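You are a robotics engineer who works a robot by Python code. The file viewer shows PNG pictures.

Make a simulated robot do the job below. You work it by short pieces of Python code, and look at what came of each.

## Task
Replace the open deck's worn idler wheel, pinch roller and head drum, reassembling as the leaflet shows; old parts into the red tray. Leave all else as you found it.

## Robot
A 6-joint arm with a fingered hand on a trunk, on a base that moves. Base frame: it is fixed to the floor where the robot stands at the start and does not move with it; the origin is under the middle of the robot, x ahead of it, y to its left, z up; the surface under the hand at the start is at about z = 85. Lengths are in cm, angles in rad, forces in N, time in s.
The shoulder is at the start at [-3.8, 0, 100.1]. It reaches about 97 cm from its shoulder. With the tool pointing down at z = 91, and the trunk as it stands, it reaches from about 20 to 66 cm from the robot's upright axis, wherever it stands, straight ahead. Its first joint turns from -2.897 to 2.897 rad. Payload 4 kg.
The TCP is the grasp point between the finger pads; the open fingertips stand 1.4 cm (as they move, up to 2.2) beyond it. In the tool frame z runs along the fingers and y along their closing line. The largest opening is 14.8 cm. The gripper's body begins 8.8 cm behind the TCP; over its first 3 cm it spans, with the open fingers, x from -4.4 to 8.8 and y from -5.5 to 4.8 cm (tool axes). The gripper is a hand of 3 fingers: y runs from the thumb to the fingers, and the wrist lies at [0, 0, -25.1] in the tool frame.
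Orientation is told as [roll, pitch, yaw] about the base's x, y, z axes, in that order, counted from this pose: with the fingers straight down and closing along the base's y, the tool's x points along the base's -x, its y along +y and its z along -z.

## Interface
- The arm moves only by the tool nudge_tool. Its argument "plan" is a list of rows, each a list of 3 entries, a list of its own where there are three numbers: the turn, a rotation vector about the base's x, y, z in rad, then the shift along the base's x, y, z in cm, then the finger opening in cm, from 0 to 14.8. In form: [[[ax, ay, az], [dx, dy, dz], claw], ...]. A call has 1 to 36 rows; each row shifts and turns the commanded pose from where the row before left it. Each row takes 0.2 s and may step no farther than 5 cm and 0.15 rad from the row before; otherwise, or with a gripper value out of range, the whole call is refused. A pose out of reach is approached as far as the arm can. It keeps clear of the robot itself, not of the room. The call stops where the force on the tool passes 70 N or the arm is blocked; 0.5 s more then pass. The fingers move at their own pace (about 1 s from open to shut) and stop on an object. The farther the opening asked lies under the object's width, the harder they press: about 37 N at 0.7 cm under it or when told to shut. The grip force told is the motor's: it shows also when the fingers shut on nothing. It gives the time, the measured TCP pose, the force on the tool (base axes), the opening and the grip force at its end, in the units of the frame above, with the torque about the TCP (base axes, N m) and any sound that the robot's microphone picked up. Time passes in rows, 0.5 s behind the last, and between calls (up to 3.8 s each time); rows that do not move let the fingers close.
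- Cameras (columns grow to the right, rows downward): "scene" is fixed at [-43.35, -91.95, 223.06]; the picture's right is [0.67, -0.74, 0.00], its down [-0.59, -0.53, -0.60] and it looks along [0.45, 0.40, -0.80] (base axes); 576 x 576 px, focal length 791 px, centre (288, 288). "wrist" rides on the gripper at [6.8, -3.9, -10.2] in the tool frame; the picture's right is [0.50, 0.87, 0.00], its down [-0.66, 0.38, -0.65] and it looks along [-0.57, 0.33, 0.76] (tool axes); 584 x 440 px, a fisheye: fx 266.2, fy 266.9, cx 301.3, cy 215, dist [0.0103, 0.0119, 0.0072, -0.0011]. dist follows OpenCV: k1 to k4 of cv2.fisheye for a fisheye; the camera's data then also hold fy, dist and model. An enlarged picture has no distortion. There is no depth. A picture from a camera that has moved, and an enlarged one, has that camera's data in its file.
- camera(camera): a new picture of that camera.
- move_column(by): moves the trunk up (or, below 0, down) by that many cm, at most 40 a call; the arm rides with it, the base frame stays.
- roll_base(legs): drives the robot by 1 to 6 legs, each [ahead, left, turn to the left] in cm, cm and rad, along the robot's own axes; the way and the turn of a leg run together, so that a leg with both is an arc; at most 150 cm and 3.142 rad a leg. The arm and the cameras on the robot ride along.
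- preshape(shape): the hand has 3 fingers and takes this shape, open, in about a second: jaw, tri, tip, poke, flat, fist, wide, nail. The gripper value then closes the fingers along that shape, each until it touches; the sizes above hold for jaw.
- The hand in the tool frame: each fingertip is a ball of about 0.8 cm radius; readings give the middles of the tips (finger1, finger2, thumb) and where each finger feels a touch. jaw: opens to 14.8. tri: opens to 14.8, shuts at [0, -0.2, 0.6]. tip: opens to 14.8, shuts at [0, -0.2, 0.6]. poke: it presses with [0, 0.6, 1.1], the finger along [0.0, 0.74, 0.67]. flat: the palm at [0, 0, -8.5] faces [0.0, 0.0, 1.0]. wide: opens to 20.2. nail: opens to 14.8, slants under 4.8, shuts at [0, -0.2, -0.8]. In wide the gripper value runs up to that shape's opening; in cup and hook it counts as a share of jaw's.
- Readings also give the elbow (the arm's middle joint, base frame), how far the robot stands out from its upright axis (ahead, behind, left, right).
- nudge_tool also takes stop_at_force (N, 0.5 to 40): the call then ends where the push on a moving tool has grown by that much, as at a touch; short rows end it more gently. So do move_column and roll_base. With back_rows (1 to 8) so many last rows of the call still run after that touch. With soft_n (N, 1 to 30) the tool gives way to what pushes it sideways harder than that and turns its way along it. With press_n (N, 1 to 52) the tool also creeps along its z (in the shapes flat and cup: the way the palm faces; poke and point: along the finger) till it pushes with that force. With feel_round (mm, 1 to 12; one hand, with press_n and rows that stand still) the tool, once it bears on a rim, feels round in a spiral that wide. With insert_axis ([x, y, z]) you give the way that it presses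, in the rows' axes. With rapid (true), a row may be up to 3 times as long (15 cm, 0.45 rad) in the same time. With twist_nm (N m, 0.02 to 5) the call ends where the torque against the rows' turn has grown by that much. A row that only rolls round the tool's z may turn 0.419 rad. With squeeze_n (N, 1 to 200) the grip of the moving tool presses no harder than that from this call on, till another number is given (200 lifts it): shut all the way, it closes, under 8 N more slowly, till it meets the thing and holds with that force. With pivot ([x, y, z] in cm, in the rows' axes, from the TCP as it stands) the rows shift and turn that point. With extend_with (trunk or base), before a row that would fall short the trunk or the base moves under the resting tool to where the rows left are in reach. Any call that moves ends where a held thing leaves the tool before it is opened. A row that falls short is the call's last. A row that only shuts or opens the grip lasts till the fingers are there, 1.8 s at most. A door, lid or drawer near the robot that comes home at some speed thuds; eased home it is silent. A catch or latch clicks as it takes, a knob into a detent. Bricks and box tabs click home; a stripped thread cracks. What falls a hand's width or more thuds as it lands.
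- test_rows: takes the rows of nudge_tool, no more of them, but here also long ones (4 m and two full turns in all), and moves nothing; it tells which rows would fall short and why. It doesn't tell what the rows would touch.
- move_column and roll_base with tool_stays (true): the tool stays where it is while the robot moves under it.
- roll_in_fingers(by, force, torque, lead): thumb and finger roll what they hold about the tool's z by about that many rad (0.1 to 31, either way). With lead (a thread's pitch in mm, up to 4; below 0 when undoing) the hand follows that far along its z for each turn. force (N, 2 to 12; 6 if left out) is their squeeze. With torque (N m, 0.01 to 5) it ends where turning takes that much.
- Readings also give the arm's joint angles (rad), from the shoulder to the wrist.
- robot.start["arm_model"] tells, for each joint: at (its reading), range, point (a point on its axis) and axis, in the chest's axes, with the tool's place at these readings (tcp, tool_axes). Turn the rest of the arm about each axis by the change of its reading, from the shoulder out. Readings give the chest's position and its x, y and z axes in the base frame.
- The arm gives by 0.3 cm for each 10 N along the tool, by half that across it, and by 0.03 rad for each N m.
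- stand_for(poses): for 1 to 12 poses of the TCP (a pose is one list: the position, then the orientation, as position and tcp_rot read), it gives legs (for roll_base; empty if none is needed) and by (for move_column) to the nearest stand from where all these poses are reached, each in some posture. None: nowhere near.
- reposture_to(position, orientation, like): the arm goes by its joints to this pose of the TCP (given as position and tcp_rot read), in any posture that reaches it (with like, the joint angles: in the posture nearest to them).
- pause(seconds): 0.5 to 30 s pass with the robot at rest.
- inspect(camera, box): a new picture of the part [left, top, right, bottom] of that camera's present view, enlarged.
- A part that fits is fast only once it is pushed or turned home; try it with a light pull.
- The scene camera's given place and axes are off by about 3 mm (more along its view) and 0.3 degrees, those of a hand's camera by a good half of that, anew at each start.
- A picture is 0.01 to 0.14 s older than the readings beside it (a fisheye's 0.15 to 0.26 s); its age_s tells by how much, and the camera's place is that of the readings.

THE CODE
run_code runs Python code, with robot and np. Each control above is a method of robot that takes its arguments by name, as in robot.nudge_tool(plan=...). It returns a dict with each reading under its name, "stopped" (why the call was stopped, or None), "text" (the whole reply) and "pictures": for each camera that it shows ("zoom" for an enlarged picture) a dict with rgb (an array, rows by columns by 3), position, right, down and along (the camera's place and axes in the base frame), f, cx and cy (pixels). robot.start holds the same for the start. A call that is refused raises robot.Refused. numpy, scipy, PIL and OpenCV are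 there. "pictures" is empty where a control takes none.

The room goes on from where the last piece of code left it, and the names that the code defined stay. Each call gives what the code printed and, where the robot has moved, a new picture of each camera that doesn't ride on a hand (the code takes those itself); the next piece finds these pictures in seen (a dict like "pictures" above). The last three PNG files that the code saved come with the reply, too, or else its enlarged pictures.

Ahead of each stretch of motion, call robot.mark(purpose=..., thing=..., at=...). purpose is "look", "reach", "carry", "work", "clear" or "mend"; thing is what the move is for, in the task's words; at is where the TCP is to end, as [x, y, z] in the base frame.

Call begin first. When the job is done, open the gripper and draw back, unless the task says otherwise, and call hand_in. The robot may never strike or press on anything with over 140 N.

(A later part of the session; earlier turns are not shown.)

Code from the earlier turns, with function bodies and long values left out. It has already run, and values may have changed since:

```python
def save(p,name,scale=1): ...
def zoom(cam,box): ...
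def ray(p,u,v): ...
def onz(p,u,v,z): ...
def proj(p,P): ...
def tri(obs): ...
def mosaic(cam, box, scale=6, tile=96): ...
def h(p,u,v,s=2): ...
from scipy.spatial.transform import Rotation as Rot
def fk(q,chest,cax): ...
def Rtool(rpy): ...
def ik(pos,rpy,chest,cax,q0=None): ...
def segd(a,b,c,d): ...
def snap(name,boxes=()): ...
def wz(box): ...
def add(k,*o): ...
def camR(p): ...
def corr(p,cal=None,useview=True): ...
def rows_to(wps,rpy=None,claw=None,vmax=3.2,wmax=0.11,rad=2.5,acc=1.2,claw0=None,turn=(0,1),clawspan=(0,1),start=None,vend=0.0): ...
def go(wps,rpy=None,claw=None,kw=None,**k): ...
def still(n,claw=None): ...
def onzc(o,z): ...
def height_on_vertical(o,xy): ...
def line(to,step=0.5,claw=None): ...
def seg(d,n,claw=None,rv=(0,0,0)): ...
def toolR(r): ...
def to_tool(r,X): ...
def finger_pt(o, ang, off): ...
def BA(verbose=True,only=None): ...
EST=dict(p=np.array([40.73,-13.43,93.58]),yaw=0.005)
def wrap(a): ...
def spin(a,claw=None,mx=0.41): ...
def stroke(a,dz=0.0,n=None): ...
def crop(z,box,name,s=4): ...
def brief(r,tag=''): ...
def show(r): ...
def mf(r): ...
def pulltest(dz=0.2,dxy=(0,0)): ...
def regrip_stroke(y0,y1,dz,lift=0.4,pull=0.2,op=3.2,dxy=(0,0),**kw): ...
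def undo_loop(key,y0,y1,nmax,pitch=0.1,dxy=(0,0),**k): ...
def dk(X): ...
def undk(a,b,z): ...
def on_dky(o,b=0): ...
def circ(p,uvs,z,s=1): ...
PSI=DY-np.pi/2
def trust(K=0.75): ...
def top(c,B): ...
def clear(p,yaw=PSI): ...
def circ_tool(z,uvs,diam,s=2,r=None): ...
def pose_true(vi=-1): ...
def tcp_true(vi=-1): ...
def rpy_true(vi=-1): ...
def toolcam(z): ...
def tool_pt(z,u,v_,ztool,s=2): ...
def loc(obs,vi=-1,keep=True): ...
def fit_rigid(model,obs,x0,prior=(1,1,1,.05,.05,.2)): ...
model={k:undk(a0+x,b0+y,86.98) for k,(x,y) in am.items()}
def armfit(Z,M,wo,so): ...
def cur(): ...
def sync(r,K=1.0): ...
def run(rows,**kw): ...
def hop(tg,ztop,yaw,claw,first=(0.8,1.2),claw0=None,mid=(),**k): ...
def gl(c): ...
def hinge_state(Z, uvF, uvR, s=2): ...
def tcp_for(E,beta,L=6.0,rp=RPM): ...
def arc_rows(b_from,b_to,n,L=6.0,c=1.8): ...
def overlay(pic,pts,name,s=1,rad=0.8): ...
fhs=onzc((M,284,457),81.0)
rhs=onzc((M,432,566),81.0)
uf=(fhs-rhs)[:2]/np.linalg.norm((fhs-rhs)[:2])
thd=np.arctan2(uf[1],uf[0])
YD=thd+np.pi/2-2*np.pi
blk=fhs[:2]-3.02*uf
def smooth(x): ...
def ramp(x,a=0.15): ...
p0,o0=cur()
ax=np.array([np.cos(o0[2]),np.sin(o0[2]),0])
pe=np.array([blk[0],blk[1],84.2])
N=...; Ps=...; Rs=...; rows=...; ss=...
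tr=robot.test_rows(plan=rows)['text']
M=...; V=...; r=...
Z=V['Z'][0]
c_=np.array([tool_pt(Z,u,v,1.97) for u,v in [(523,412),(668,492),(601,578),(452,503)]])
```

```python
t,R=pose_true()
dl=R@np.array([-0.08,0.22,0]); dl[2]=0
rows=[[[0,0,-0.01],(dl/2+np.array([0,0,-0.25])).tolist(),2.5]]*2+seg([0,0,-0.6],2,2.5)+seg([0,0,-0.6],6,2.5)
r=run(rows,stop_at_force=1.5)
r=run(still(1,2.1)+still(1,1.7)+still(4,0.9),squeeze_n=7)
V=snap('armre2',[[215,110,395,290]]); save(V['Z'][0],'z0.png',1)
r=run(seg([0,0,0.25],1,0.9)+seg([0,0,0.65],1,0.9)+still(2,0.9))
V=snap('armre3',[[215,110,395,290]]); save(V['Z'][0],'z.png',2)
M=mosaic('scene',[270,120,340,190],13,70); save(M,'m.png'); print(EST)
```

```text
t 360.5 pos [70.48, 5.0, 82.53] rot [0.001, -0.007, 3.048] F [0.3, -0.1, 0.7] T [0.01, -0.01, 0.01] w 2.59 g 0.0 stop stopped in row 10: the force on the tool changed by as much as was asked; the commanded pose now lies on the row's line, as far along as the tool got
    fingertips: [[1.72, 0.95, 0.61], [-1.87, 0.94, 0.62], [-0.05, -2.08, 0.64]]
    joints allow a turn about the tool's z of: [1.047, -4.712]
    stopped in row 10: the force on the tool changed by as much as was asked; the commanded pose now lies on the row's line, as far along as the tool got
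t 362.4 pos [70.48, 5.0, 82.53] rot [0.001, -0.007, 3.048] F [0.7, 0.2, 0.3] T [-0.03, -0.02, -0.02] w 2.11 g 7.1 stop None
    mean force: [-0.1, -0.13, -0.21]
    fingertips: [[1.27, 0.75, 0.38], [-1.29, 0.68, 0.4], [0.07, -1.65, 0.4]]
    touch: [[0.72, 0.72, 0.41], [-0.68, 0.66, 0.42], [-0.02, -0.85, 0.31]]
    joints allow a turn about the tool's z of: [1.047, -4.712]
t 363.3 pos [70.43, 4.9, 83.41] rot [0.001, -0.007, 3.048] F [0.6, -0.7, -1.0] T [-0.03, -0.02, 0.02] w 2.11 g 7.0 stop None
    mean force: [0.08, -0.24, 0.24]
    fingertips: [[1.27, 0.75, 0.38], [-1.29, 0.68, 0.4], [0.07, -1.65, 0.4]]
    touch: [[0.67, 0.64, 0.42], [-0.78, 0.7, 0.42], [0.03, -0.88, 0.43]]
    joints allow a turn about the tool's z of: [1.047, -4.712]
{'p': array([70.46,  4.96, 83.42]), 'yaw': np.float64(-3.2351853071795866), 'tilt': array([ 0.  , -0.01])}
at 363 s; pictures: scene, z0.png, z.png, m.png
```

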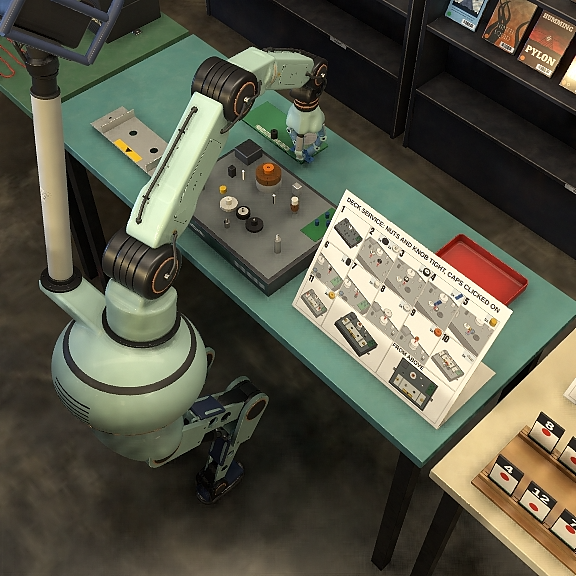

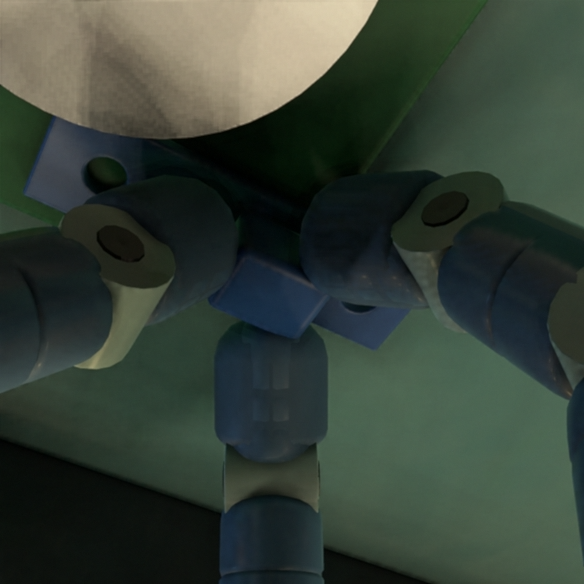

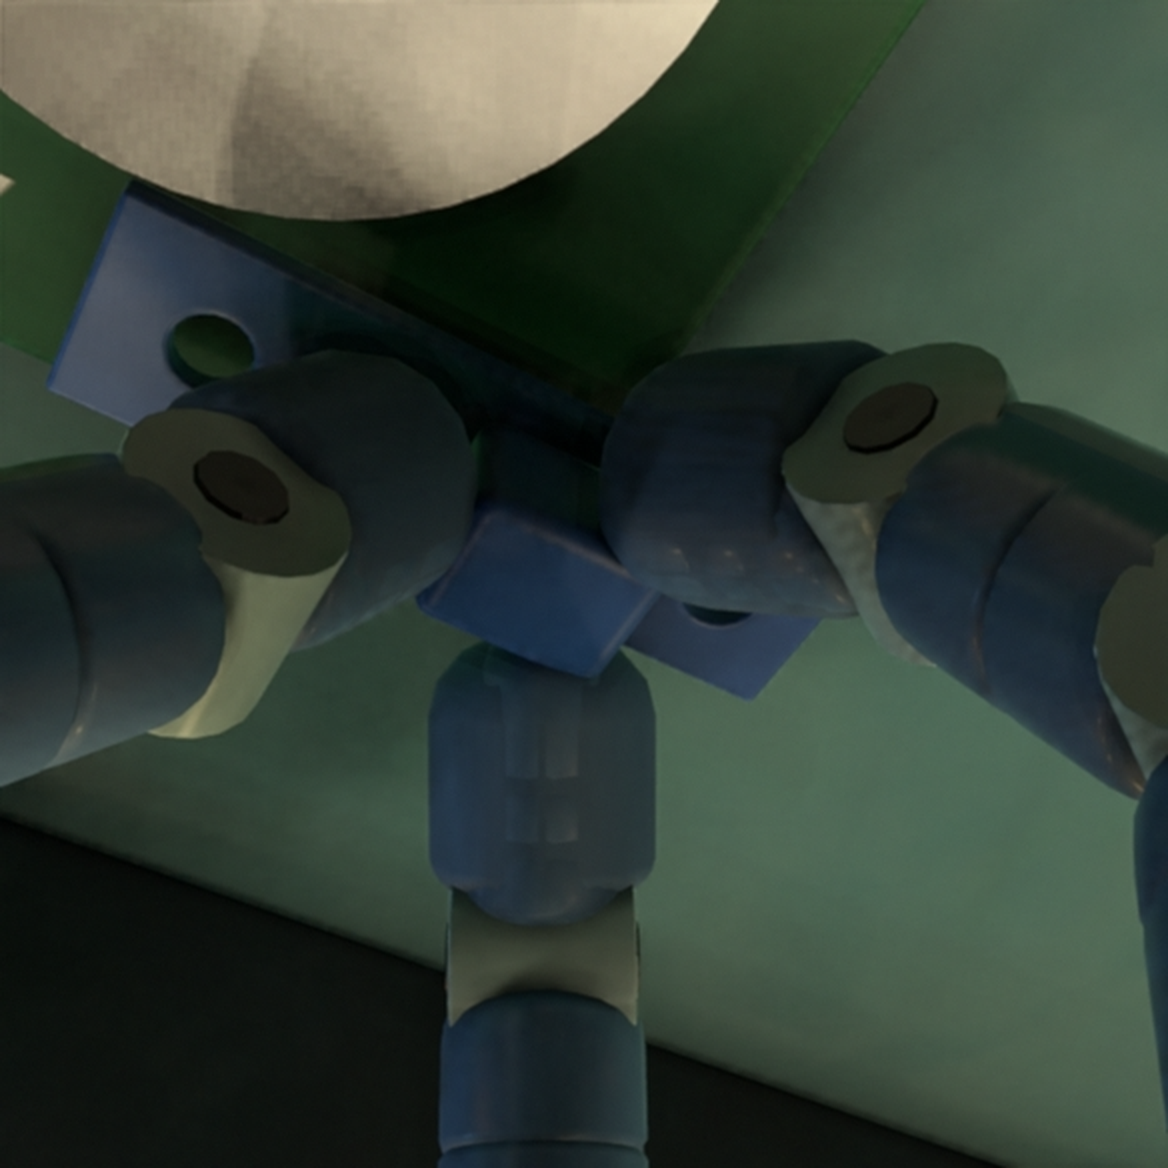

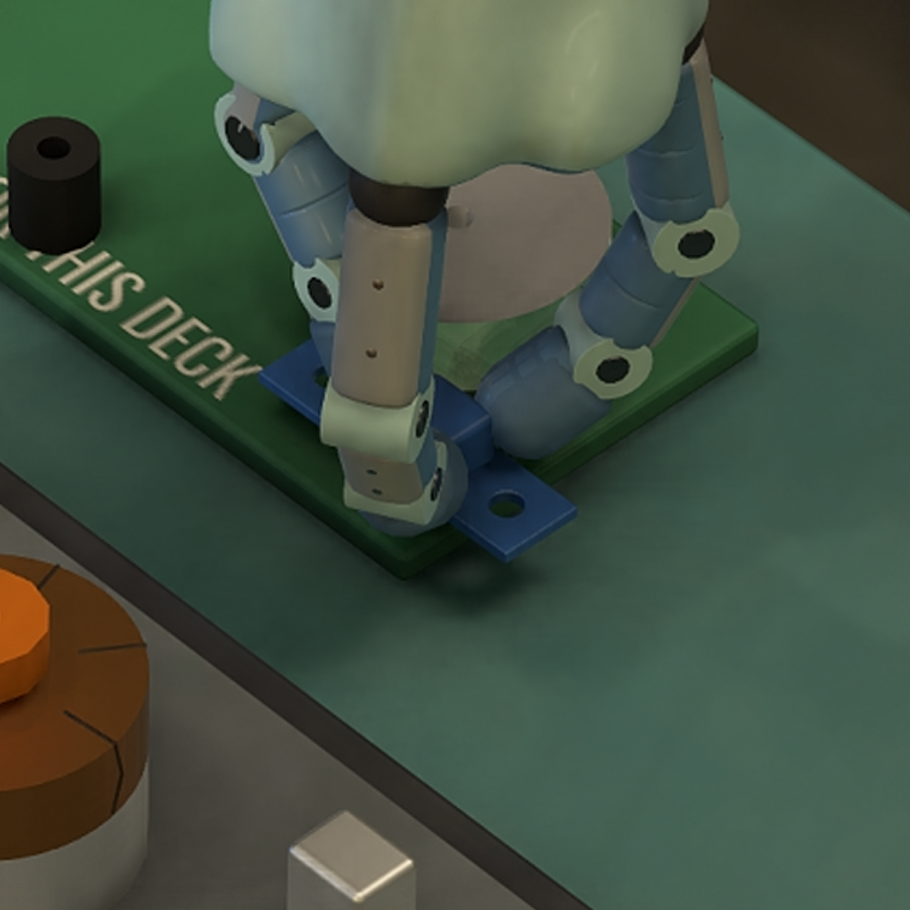

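```python
robot.mark(purpose='carry',thing='blue arm',at=[41.26,0.0,88.4])
rows=rows_to([[70.0,4.6,93.8],[44.0,0.3,93.8],[41.3,0.03,92.0],[41.26,0.0,90.05]],rpy=[0,0,PSI],claw=0.9,vmax=3.0,acc=0.8,wmax=0.12,rad=[4,2,1],turn=(0.08,0.92))
print(len(rows))
r=run(rows+still(2,0.9))
V=snap('armover',[[220,110,380,270]]); save(V['Z'][0],'z.png',2)
M=mosaic('scene',[200,165,290,255],10,90); save(M,'m.png'); print(EST)
```

```text
20
t 365.0 pos [70.04, 4.68, 90.95] rot [-0.002, -0.002, -3.006] F [-0.3, 0.6, 0.3] T [-0.02, -0.02, 0.01] w 1.52 g 6.5 stop stopped in row 7: the held thing left the tool; the commanded pose is now the measured one
    fingertips: [[0.63, 0.27, 0.21], [-0.69, 0.46, 0.16], [-0.01, -1.0, 0.36]]
    joints allow a turn about the tool's z of: [1.396, -4.538]
    stopped in row 7: the held thing left the tool; the commanded pose is now the measured one
{'p': array([70.04,  4.68, 90.95]), 'yaw': np.float64(-3.006), 'tilt': array([-0., -0.])}
at 365 s; pictures: scene, z.png, m.png
```

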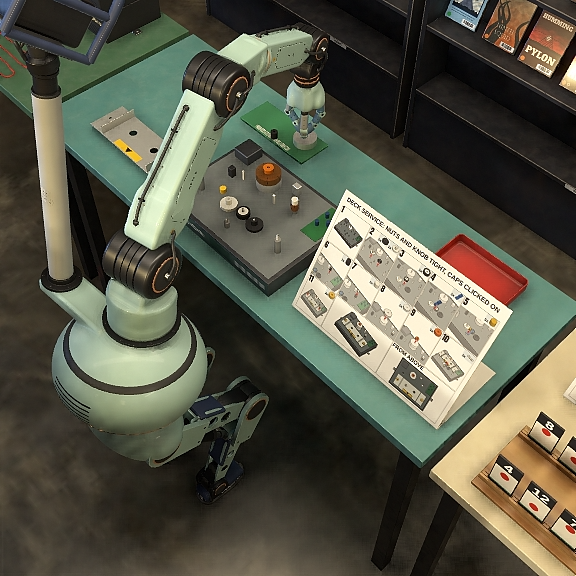

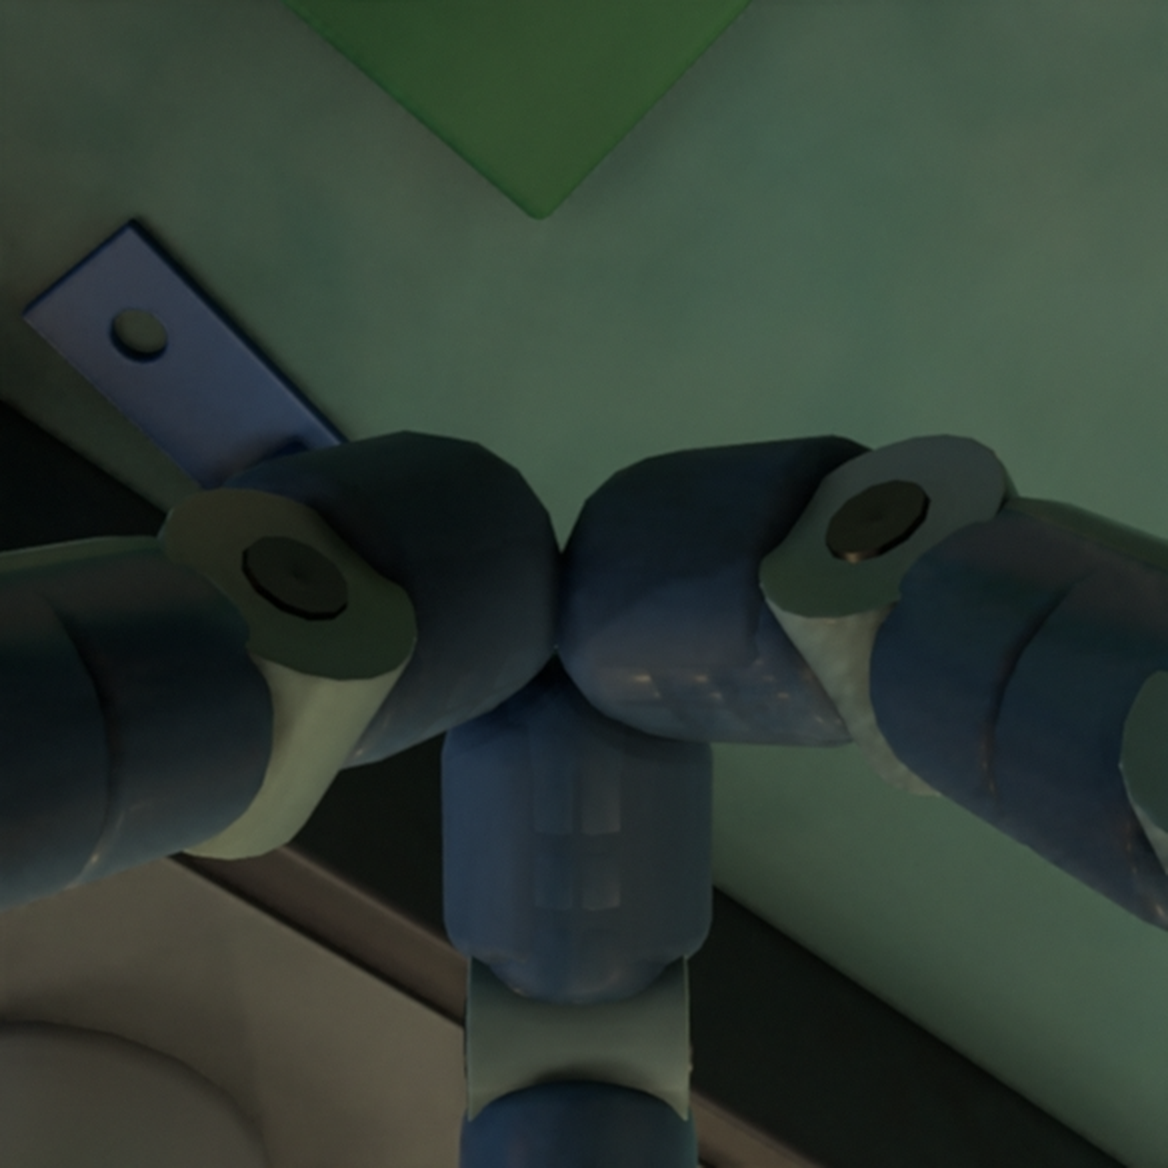

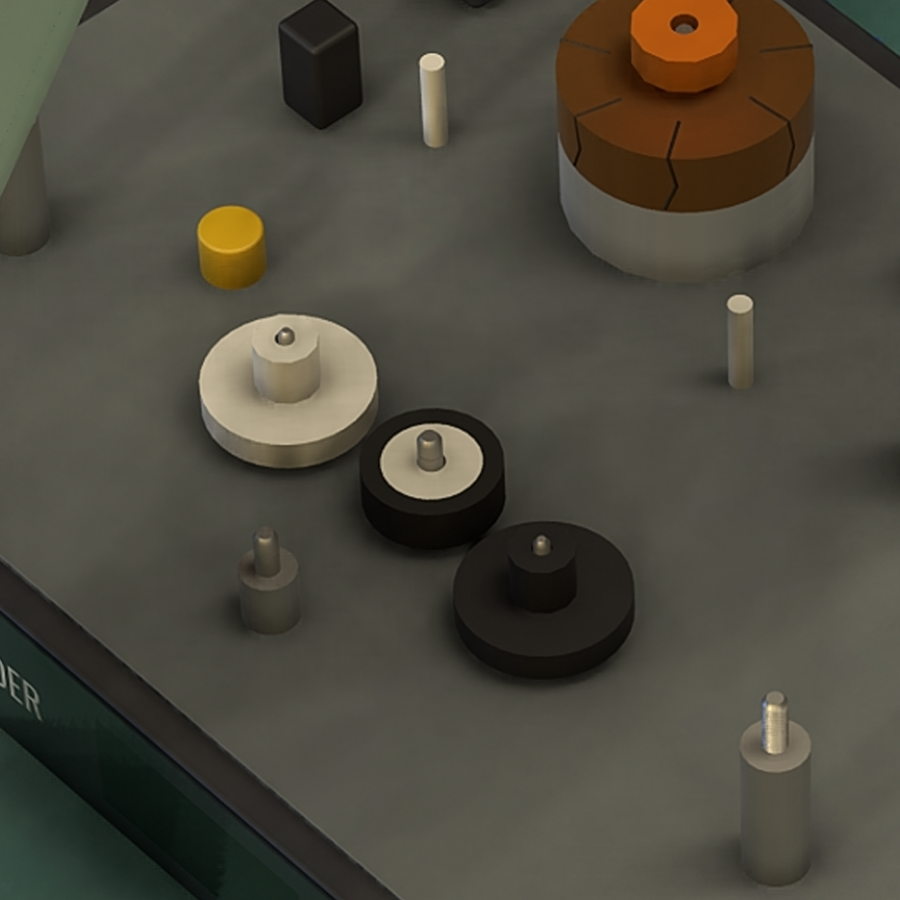

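```python
print(r['text'][:700])
V=snap('armfell',[[180,100,340,260]]); save(V['Z'][0],'z.png',2); save(V['W'],'w.png',2)
M=mosaic('scene',[245,125,325,205],11,80); save(M,'m.png')
```

```text
t: 365.0
position: [70.04, 4.68, 90.95]
tcp_rot: [-0.002, -0.002, -3.006]
ft_force: [-0.3, 0.6, 0.3]
ft_torque: [-0.02, -0.02, 0.01]
grip_width: 1.52
grasp_force: 6.5
shape: wide
fingertips: [[0.63, 0.27, 0.21], [-0.69, 0.46, 0.16], [-0.01, -1.0, 0.36]]
joint angles: [-0.161, 0.489, 0.0, 1.309, -0.033, 1.152, 1.604]
elbow: [37.41, -0.81, 126.72]
joints allow a turn about the tool's z of: [1.396, -4.538]
trunk travel left (down, up): [-15.0, 16.7]
robot x, y, heading: [14.73, -3.97, -0.006]
stands out: [64.1, 31.6, 34.5, 26.0]
chest position: [8.16, -4.06, 100.67]
chest axes: [[0.9806, -0.0026, -0.196], [0.0027, 1.0, 0.0], [0.196, -0.0005, 0.9806]]
stopped in row 7: the held thing left the to
at 365 s; pictures: z.png, w.png, m.png
```

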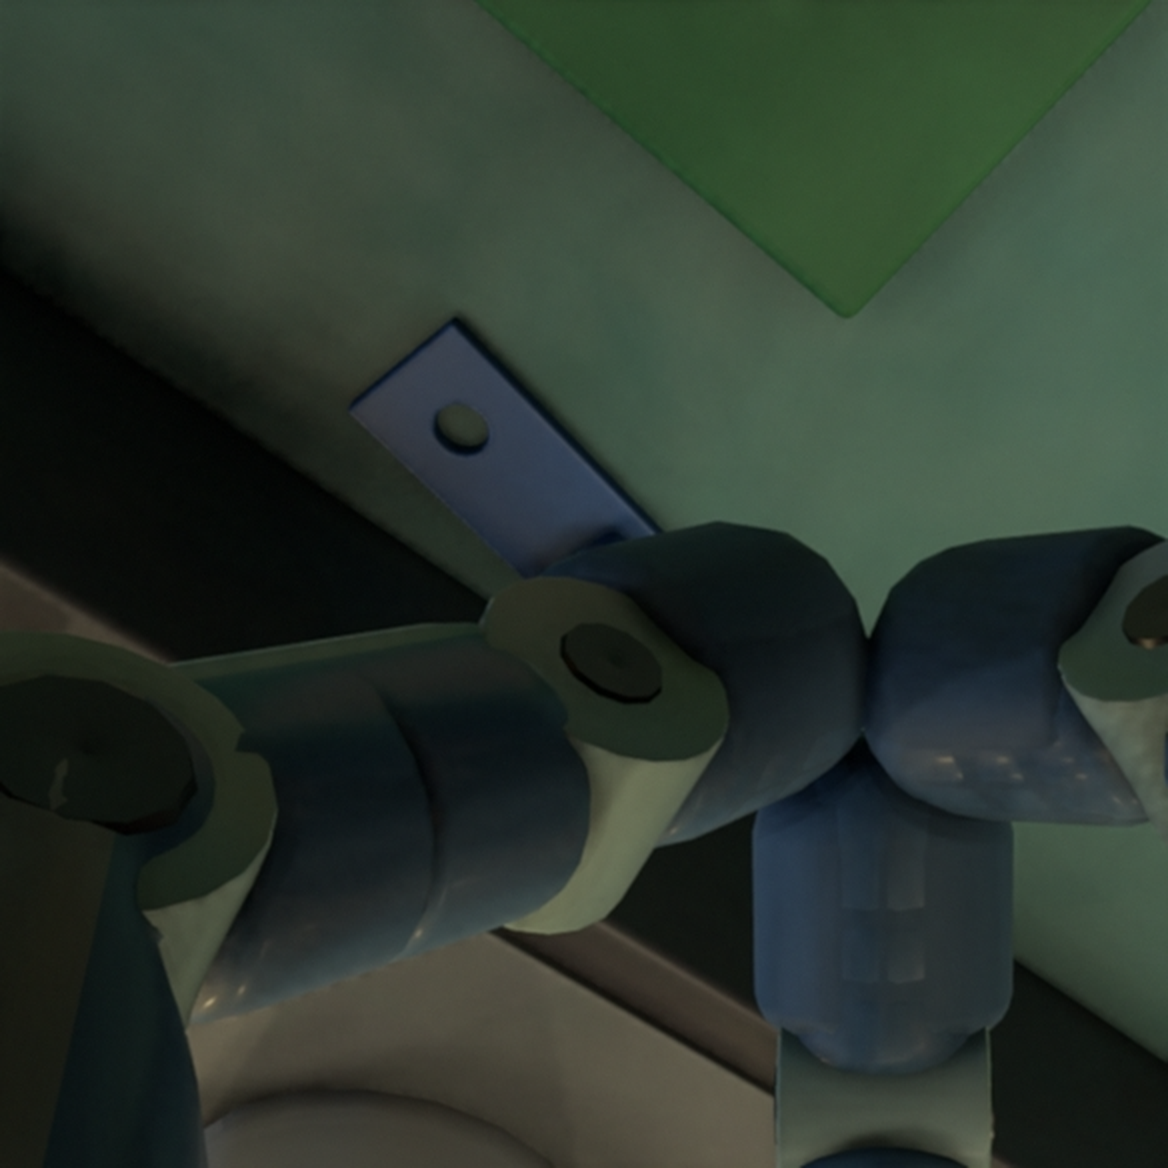

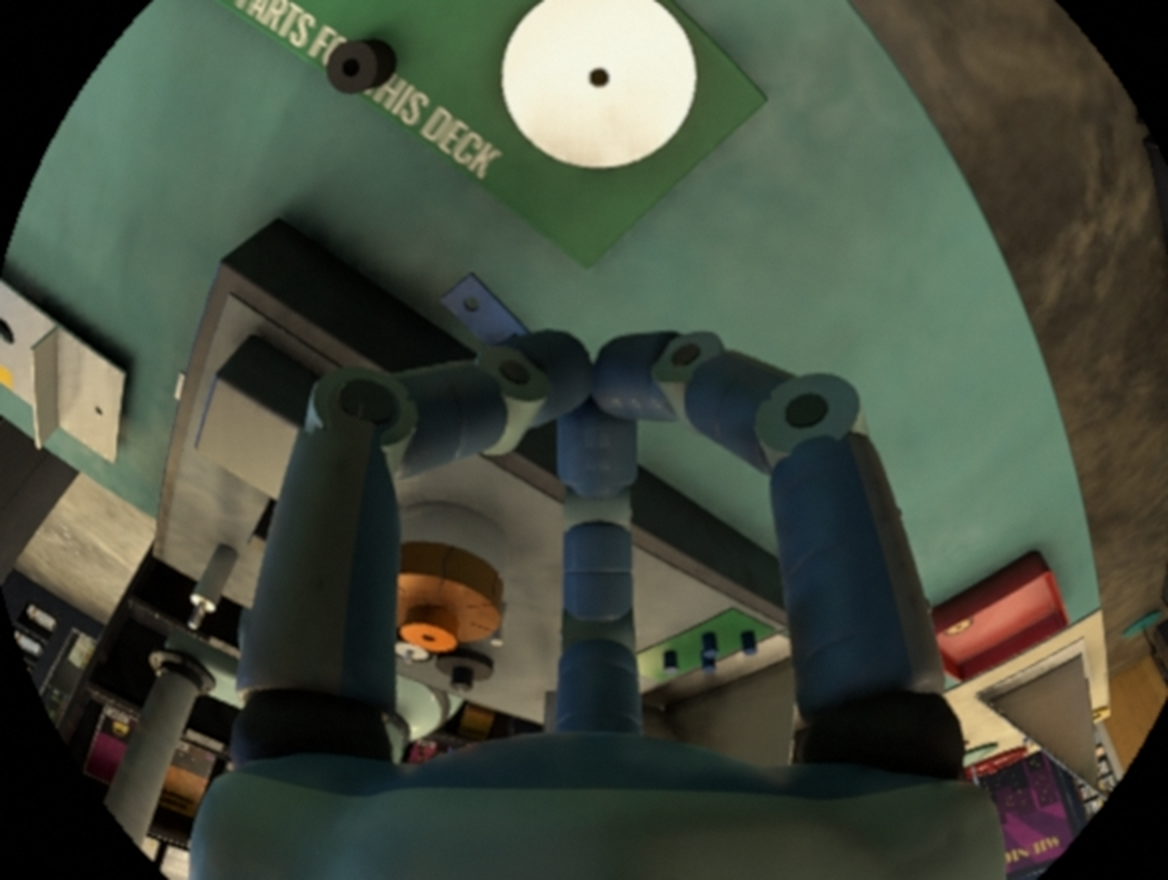

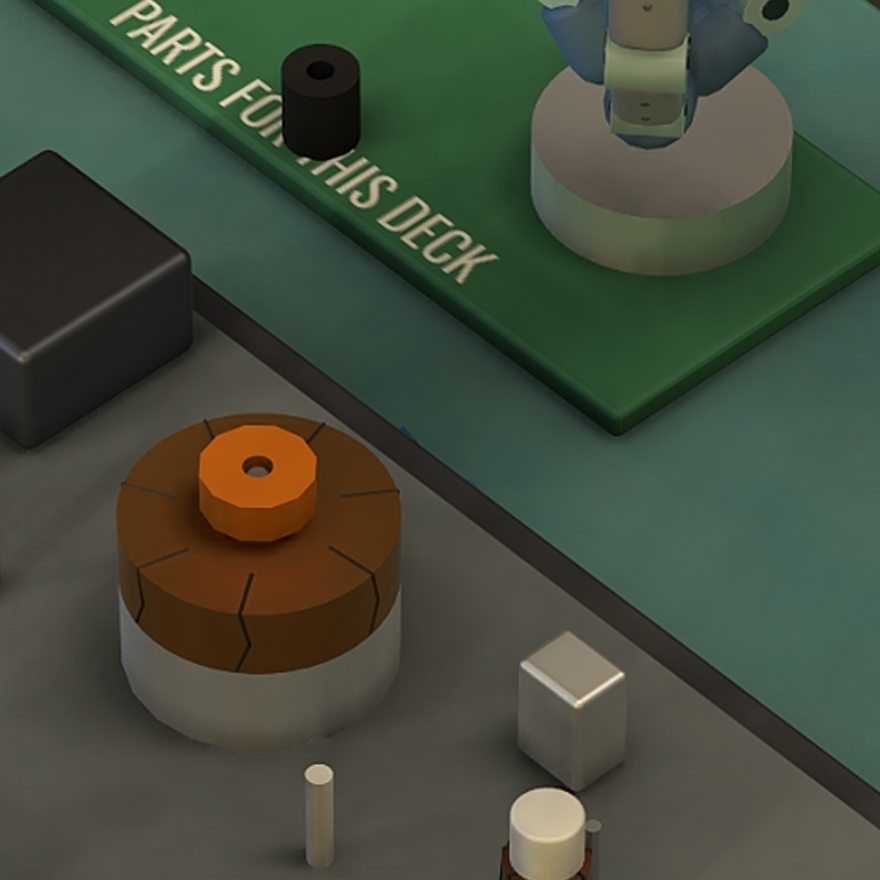

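```python
Z=V['Z'][0]
ZP=80.4
for nm,uv in [('hole',(461,428)),('c near',(454,322)),('c wall',(349,406)),('edge near',(655,530)),('edge wall',(523,577))]:
    X=onzc(h(Z,*uv),ZP); print(nm,np.round(X,2),np.round(dk(X),2))
for uv in [(100,325),(300,465),(478,598),(1030,968),(1160,1055)]:
    X=onzc(h(Z,*uv),80.15); print('wall foot',np.round(X,2),np.round(dk(X),2))
for z in (85.4,85.6,85.8):
    print(z,[np.round(dk(onzc(h(Z,*uv),z)),2).tolist() for uv in [(620,925),(765,1022),(20,578)]],[np.round(dk(onzc((M,u,v),z)),2).tolist() for u,v in [(480,490),(800,733)]])
X=onzc(h(Z,846,318),80.75); print('mat corner',X,dk(X))
print('scene block corner',np.round(dk(onzc((M,404,427),81.6)),2),'plate corner',np.round(dk(onzc((M,472,482),80.35)),2))
```

```text
hole [64.41  7.43 80.4 ] [21.99  9.27 80.4 ]
c near [65.67  8.2  80.4 ] [23.17 10.14 80.4 ]
c wall [63.79  8.74 80.4 ] [21.26 10.53 80.4 ]
edge near [64.68  4.57 80.4 ] [22.49  6.44 80.4 ]
edge wall [62.9   5.63 80.4 ] [20.62  7.35 80.4 ]
wall foot [62.72 11.76 80.15] [19.95 13.45 80.15]
wall foot [62.44  8.87 80.15] [19.9  10.54 80.15]
wall foot [62.03  5.92 80.15] [19.74  7.57 80.15]
wall foot [61.2  -5.27 80.15] [19.82 -3.65 80.15]
wall foot [60.96 -8.59 80.15] [19.84 -6.97 80.15]
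85.4 [[20.32, 4.69, 85.4], [20.18, 2.19, 85.4], [20.12, 12.51, 85.4]] [[19.53, 3.69, 85.4], [19.51, -6.56, 85.4]]
85.6 [[20.48, 4.78, 85.6], [20.35, 2.32, 85.6], [20.29, 12.5, 85.6]] [[19.39, 3.54, 85.6], [19.37, -6.69, 85.6]]
85.8 [[20.65, 4.88, 85.8], [20.52, 2.44, 85.8], [20.46, 12.5, 85.8]] [[19.25, 3.39, 85.8], [19.23, -6.83, 85.8]]
mat corner [68.89  4.39 80.75] [26.69  6.6  80.75]
scene block corner [22.31  9.21 81.6 ] plate corner [23.11  7.75 80.35]
at 365 s; pictures: none, as the robot has not moved
```

```python
HOLE=np.array([64.41,7.43,80.4])
YE=PSI-0.87; RPE=[0.07,0,YE]
Re=Rtool(RPE); TH=np.array([0,-7.8,0.6])
print(np.round([Re@x for x in [TH,np.array([6.75,3.9,.6]),np.array([-6.75,3.9,.6])]],2))
TE=HOLE+np.array([0,0,0.9])-Re@TH; print(TE)
robot.mark(purpose='mend',thing='blue arm (slipped out, lies by the deck wall)',at=[float(x) for x in TE])
rows=rows_to([TE+np.array([0,0.6,7.0]),TE+np.array([0,0,5.0])],rpy=RPE,claw=14.0,vmax=1.0,acc=0.5,rad=1,clawspan=(0,0.7))
print(len(rows))
r=run(rows+still(2,14.0))
V=snap('armwall',[[110,90,330,310]]); save(V['Z'][0],'z.png',2); save(V['W'],'w.png',2)
M=mosaic('scene',[255,115,365,225],8,110); save(M,'m.png')
```

```text
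[[-4.49  6.3  -1.14]
 [ 7.78  0.72 -0.33]
 [-3.21 -7.12 -0.33]]
[68.9   1.13 82.44]
8
t 367.1 pos [68.89, 1.22, 87.5] rot [0.074, 0.003, -2.528] F [-0.3, 0.6, 0.0] T [-0.04, -0.01, 0.04] w 13.97 g 0.0 stop None
    mean force: [0.26, 0.09, 0.04]
    fingertips: [[6.75, 3.98, 0.56], [-6.82, 4.03, 0.61], [0.01, -7.76, 0.63]]
    joints allow a turn about the tool's z of: [1.745, -4.014]
at 367 s; pictures: scene, z.png, w.png, m.png
```

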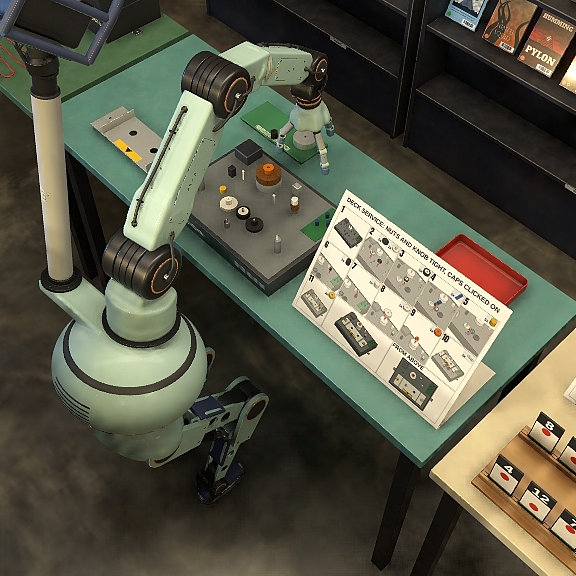

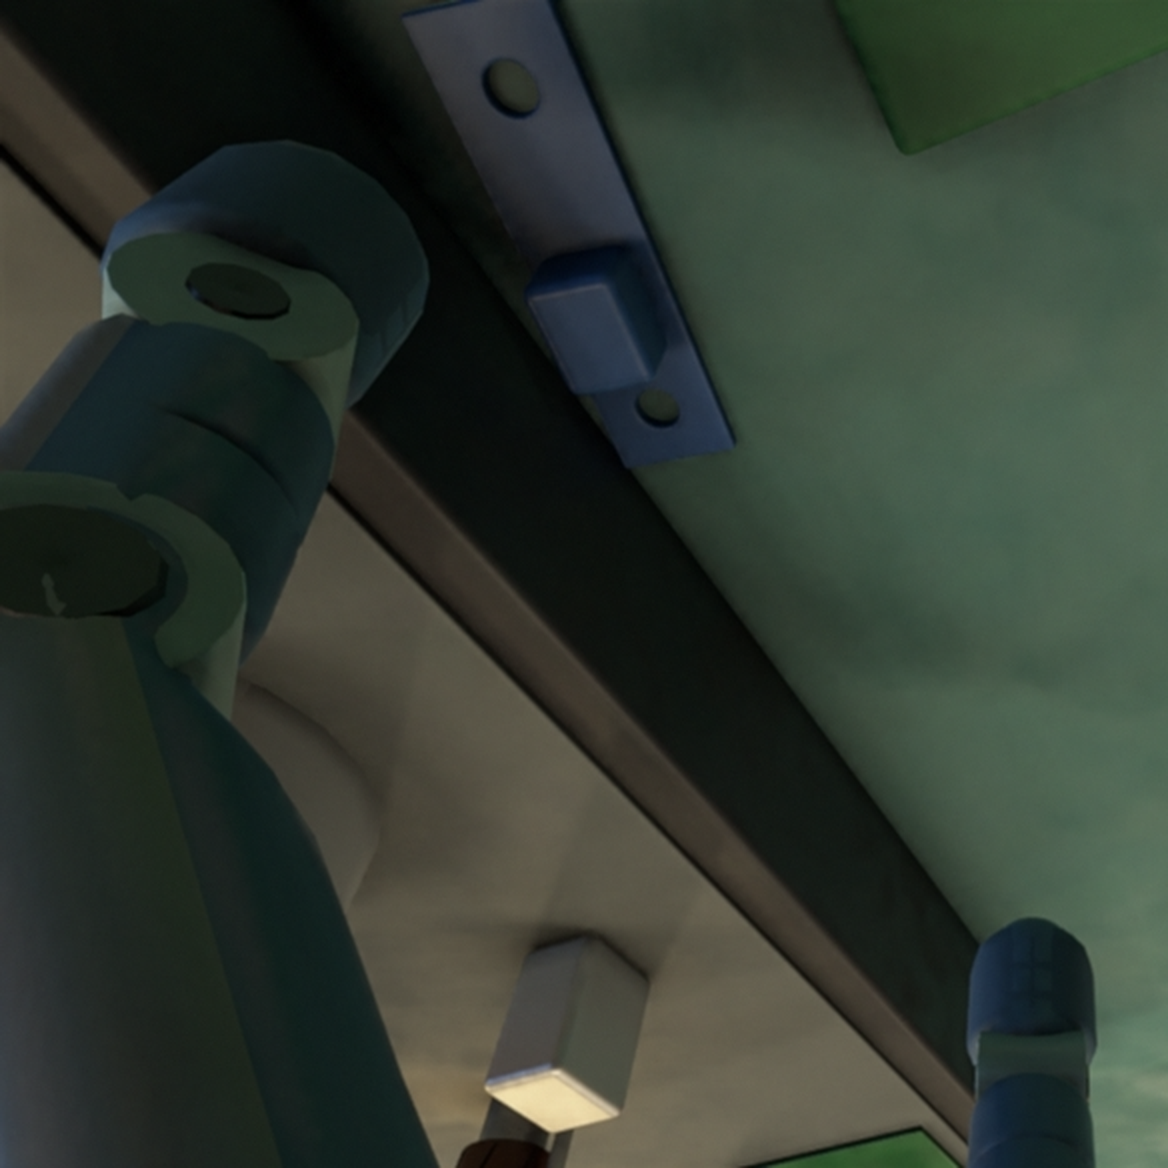

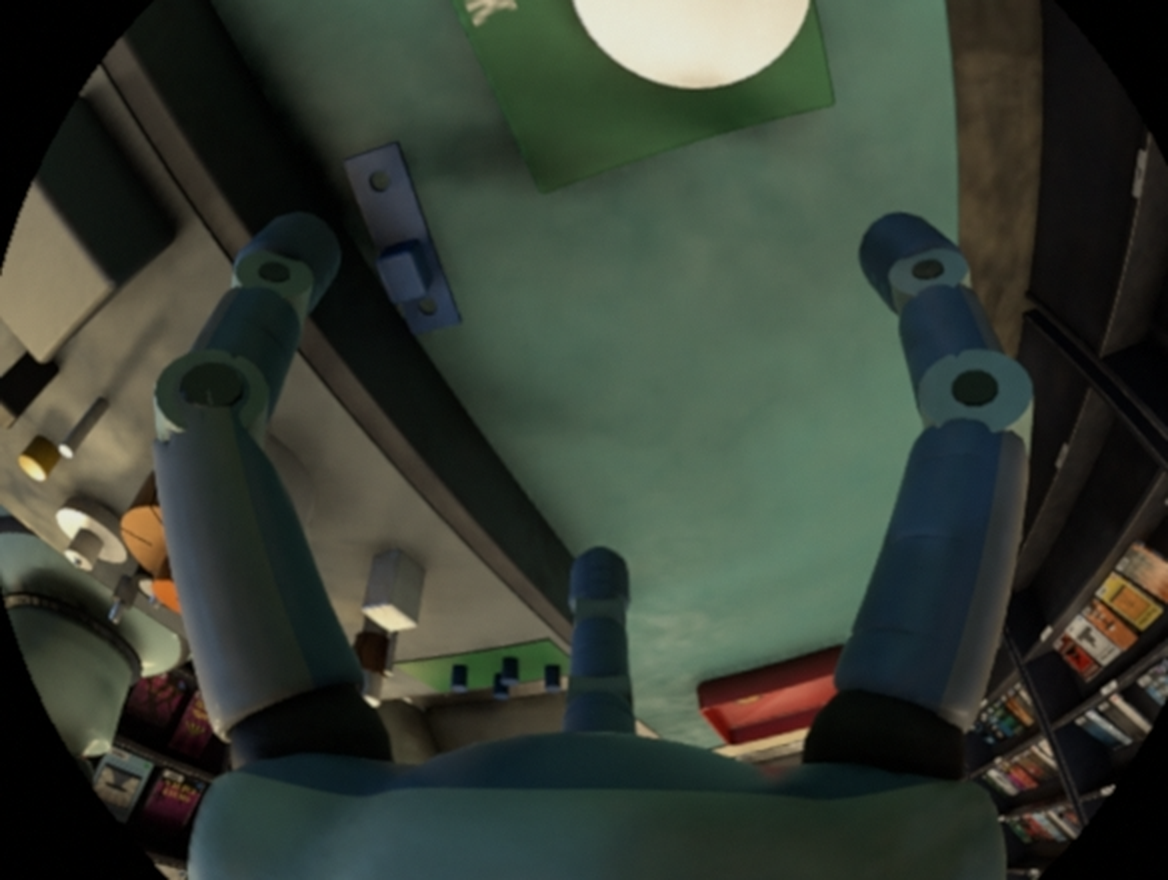

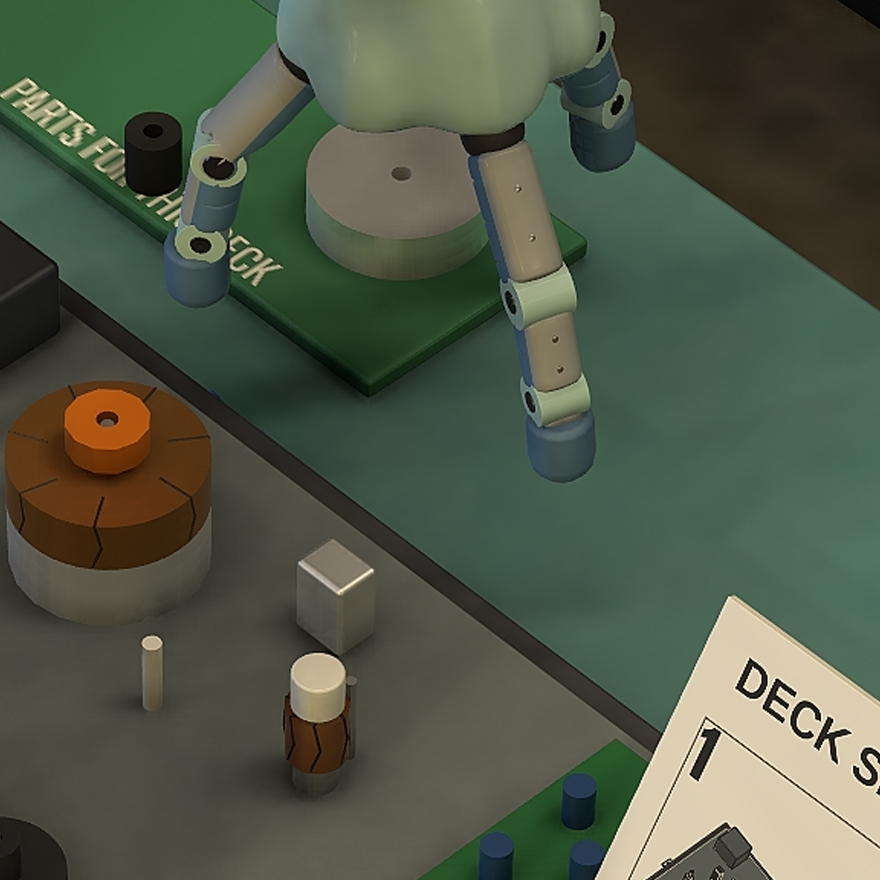

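```python
Z=V['Z'][0]
t,R=pose_true()
for z in (80.3,80.4,80.5,80.6):
    a_=onzc(h(Z,511,87),z); b_=onzc(h(Z,657,407),z); print(z,np.round(a_,2),np.round(b_,2),np.linalg.norm(a_-b_))
thb=t+R@np.array([0,-7.8,0.62]); print(t,thb,EST)
a_=onzc(h(Z,511,87),80.45)
dl=np.r_[(a_-thb)[:2],0]; print(dl)
assert np.linalg.norm(dl)<0.6
rows=seg(dl+np.array([0,0,-1.0]),2,14.0)+seg([0,0,-3.3],7,14.0)+seg([0,0,-1.2],12,14.0)
r=run(rows,stop_at_force=2.0)
V=snap('armwall2',[[110,110,310,310]]); save(V['Z'][0],'z.png',2)
```

```text
80.3 [64.4   7.61 80.3 ] [63.09  2.75 80.3 ] 5.03436293036296
80.4 [64.45  7.62 80.4 ] [63.14  2.79 80.4 ] 5.005014984254995
80.5 [64.49  7.63 80.5 ] [63.19  2.83 80.5 ] 4.975667038147035
80.6 [64.53  7.64 80.6 ] [63.24  2.86 80.6 ] 4.946319092039075
[68.85  1.33 87.45] [64.4   7.66 86.25] {'p': array([68.9 ,  1.17, 87.47]), 'yaw': np.float64(-2.5245261215079777), 'tilt': array([0.07, 0.  ])}
[ 0.07 -0.03  0.  ]
t 372.0 pos [69.01, 1.13, 82.12] rot [0.07, 0.002, -2.53] F [-0.5, 0.0, 1.3] T [0.08, 0.04, -0.02] w 14.03 g 0.0 stop stopped in row 21: the force on the tool changed by as much as was asked; the commanded pose now lies on the row's line, as far along as the tool got
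    fingertips: [[6.75, 3.98, 0.56], [-6.82, 4.03, 0.61], [0.01, -7.76, 0.63]]
    touch: [-, -, [-0.1, -8.38, 1.36]]
    joints allow a turn about the tool's z of: [1.745, -4.014]
    stopped in row 21: the force on the tool changed by as much as was asked; the commanded pose now lies on the row's line, as far along as the tool got
at 372 s; pictures: scene, z.png
```

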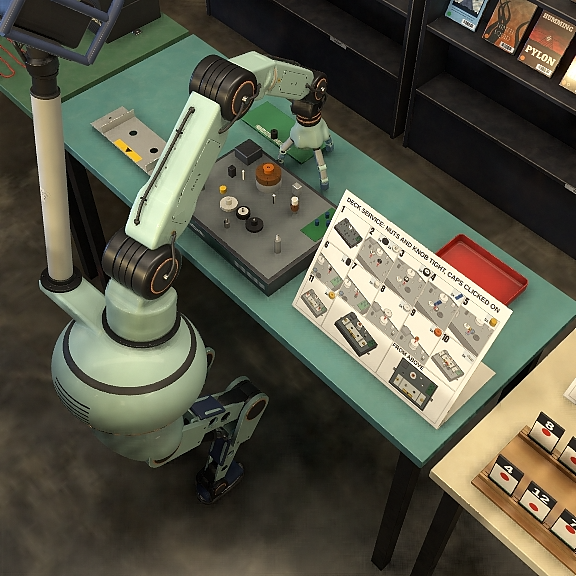

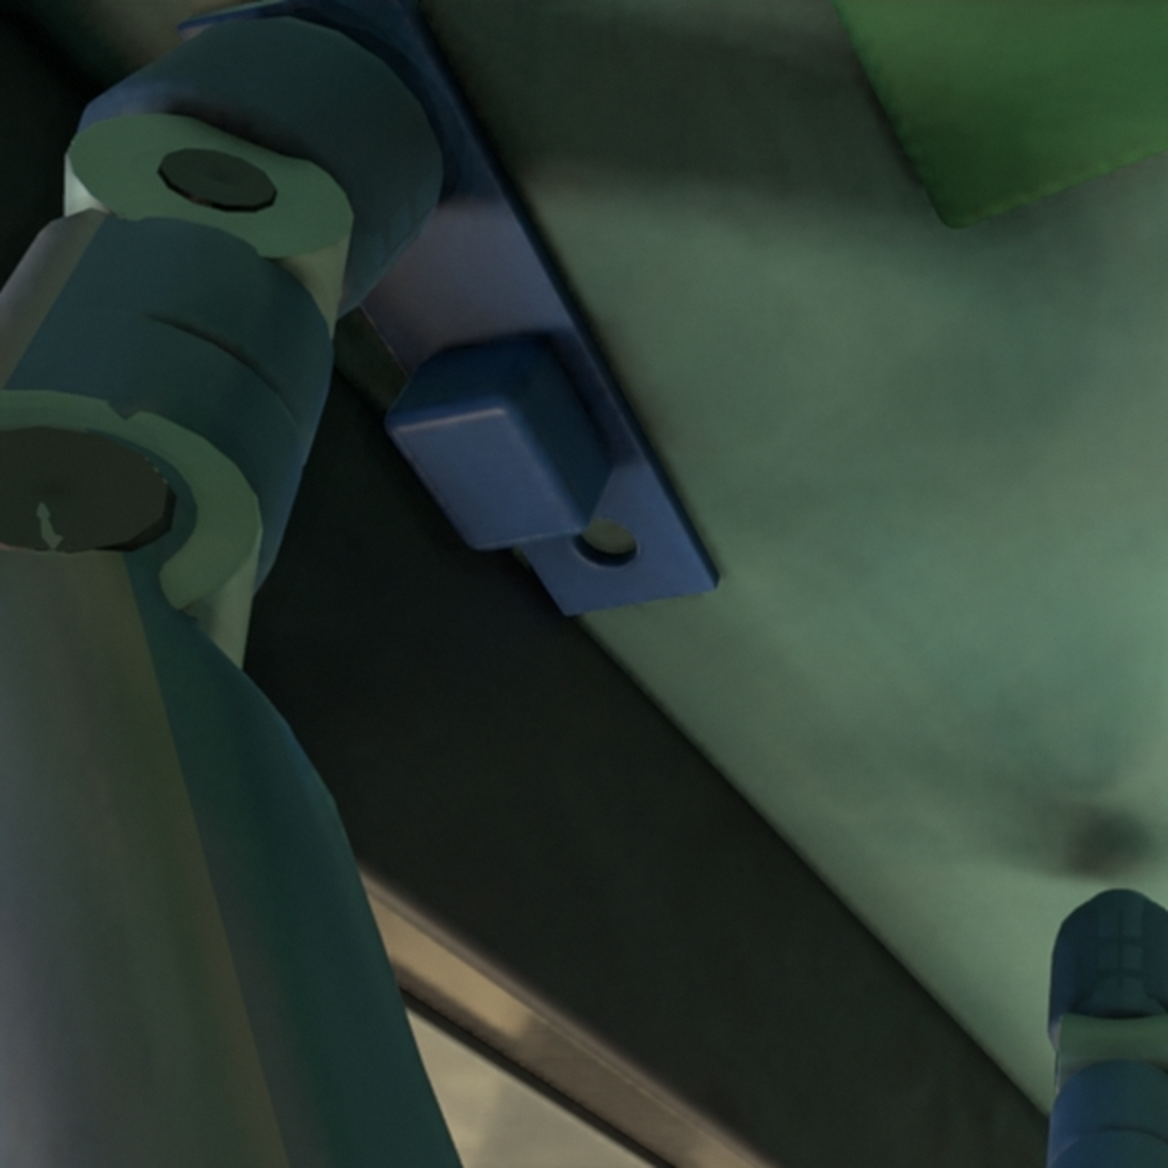

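```python
def dvec(a,b,z=0.0): return np.array(undk(a,b,z))-np.array(undk(0,0,0))
robot.mark(purpose='mend',thing='blue arm: drag it away from the wall',at=[float(x) for x in cur()[0]+dvec(4,-6.3)])
rows=seg(dvec(0.1,-0.15,-0.03),1,14.0)+seg(dvec(1.35,-1.9,0),6,14.0)
r=run(rows,stop_at_force=6)
V=snap('armwall3',[[110,110,310,310]]); save(V['Z'][0],'z.png',2)
```

```text
t 373.9 pos [70.19, -1.17, 82.01] rot [0.07, 0.002, -2.529] F [-0.4, 0.1, 0.7] T [0.05, 0.03, -0.02] w 14.04 g 0.1 stop None
    fingertips: [[6.75, 3.98, 0.56], [-6.82, 4.03, 0.61], [0.01, -7.9, 0.66]]
    touch: [-, -, [-0.07, -8.09, 1.31]]
    joints allow a turn about the tool's z of: [1.92, -4.014]
at 374 s; pictures: scene, z.png
```

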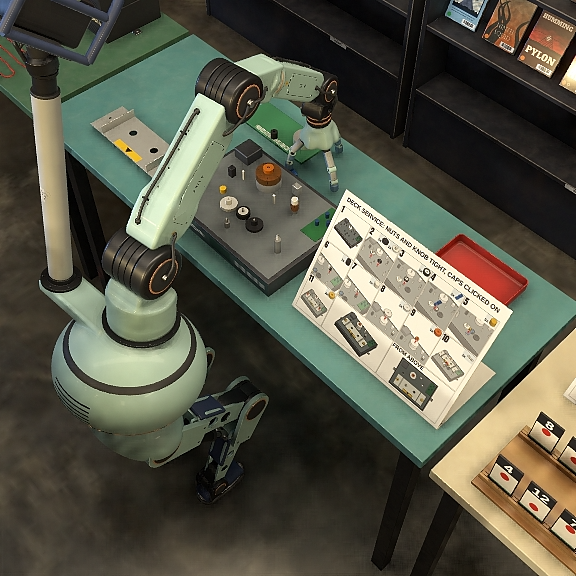

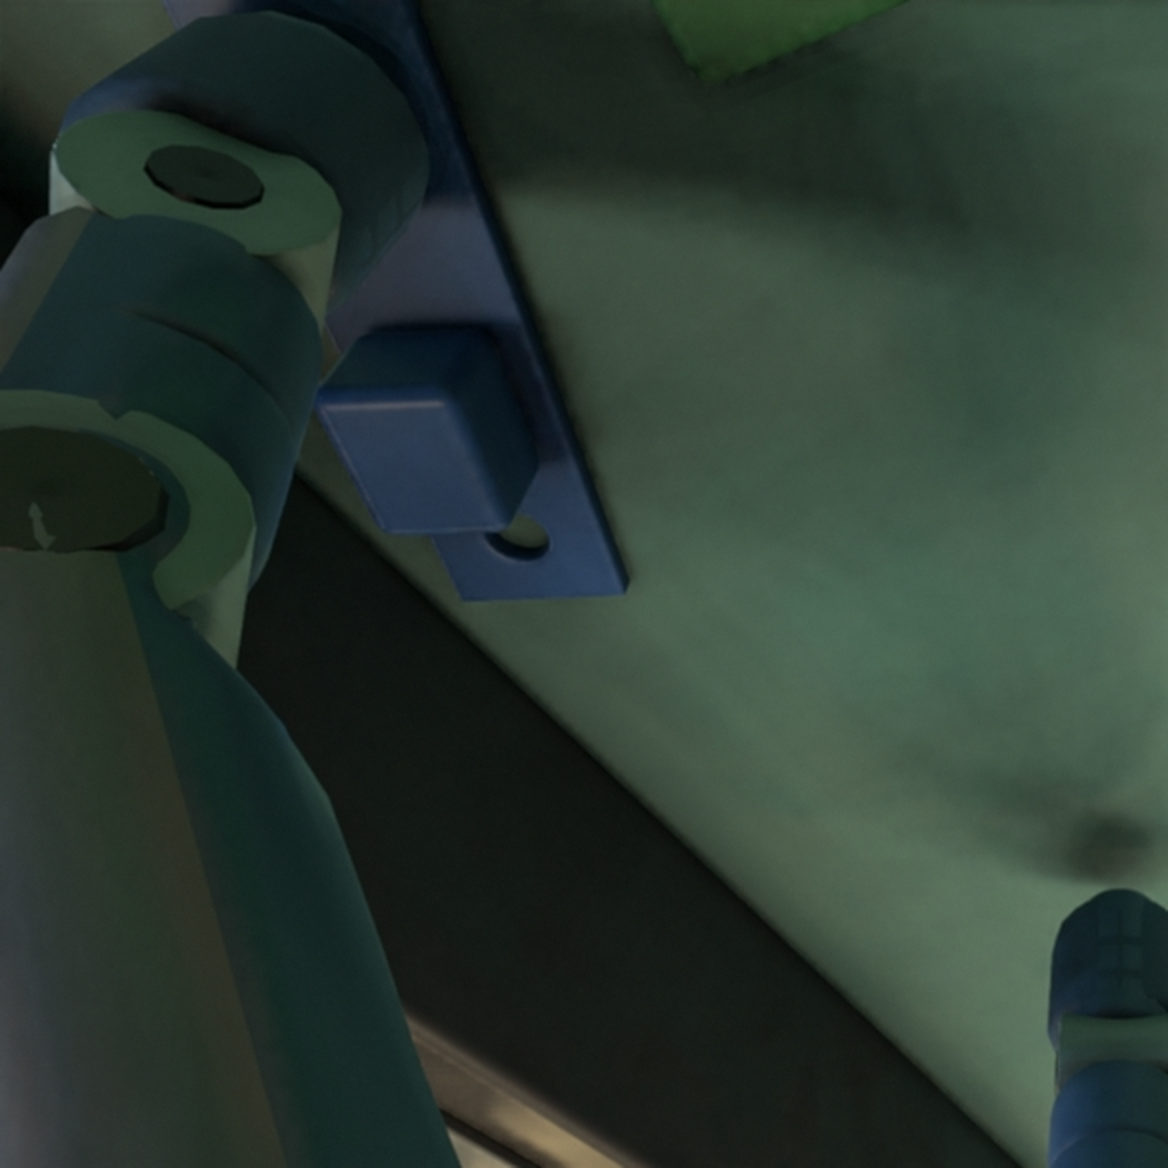

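```python
p0=cur()[0]
rows=rows_to([p0+dvec(1.9,-2.9),p0+dvec(6.0,-3.7)],rpy=None,claw=14.0,vmax=0.5,acc=0.3,rad=1.2)
print(len(rows))
r=run(rows,stop_at_force=6)
V=snap('armwall4',[[100,110,300,310]]); save(V['Z'][0],'z.png',2)
M=mosaic('scene',[275,135,355,215],11,80); save(M,'m.png')
```

```text
17
t 377.6 pos [75.86, -5.17, 82.12] rot [0.073, 0.005, -2.528] F [-0.3, 0.5, 0.6] T [-0.02, 0.01, -0.01] w 14.06 g 0.0 stop None
    fingertips: [[6.75, 3.98, 0.56], [-6.82, 4.03, 0.61], [0.01, -7.9, 0.66]]
    joints allow a turn about the tool's z of: [1.92, -4.014]
at 378 s; pictures: scene, z.png, m.png
```

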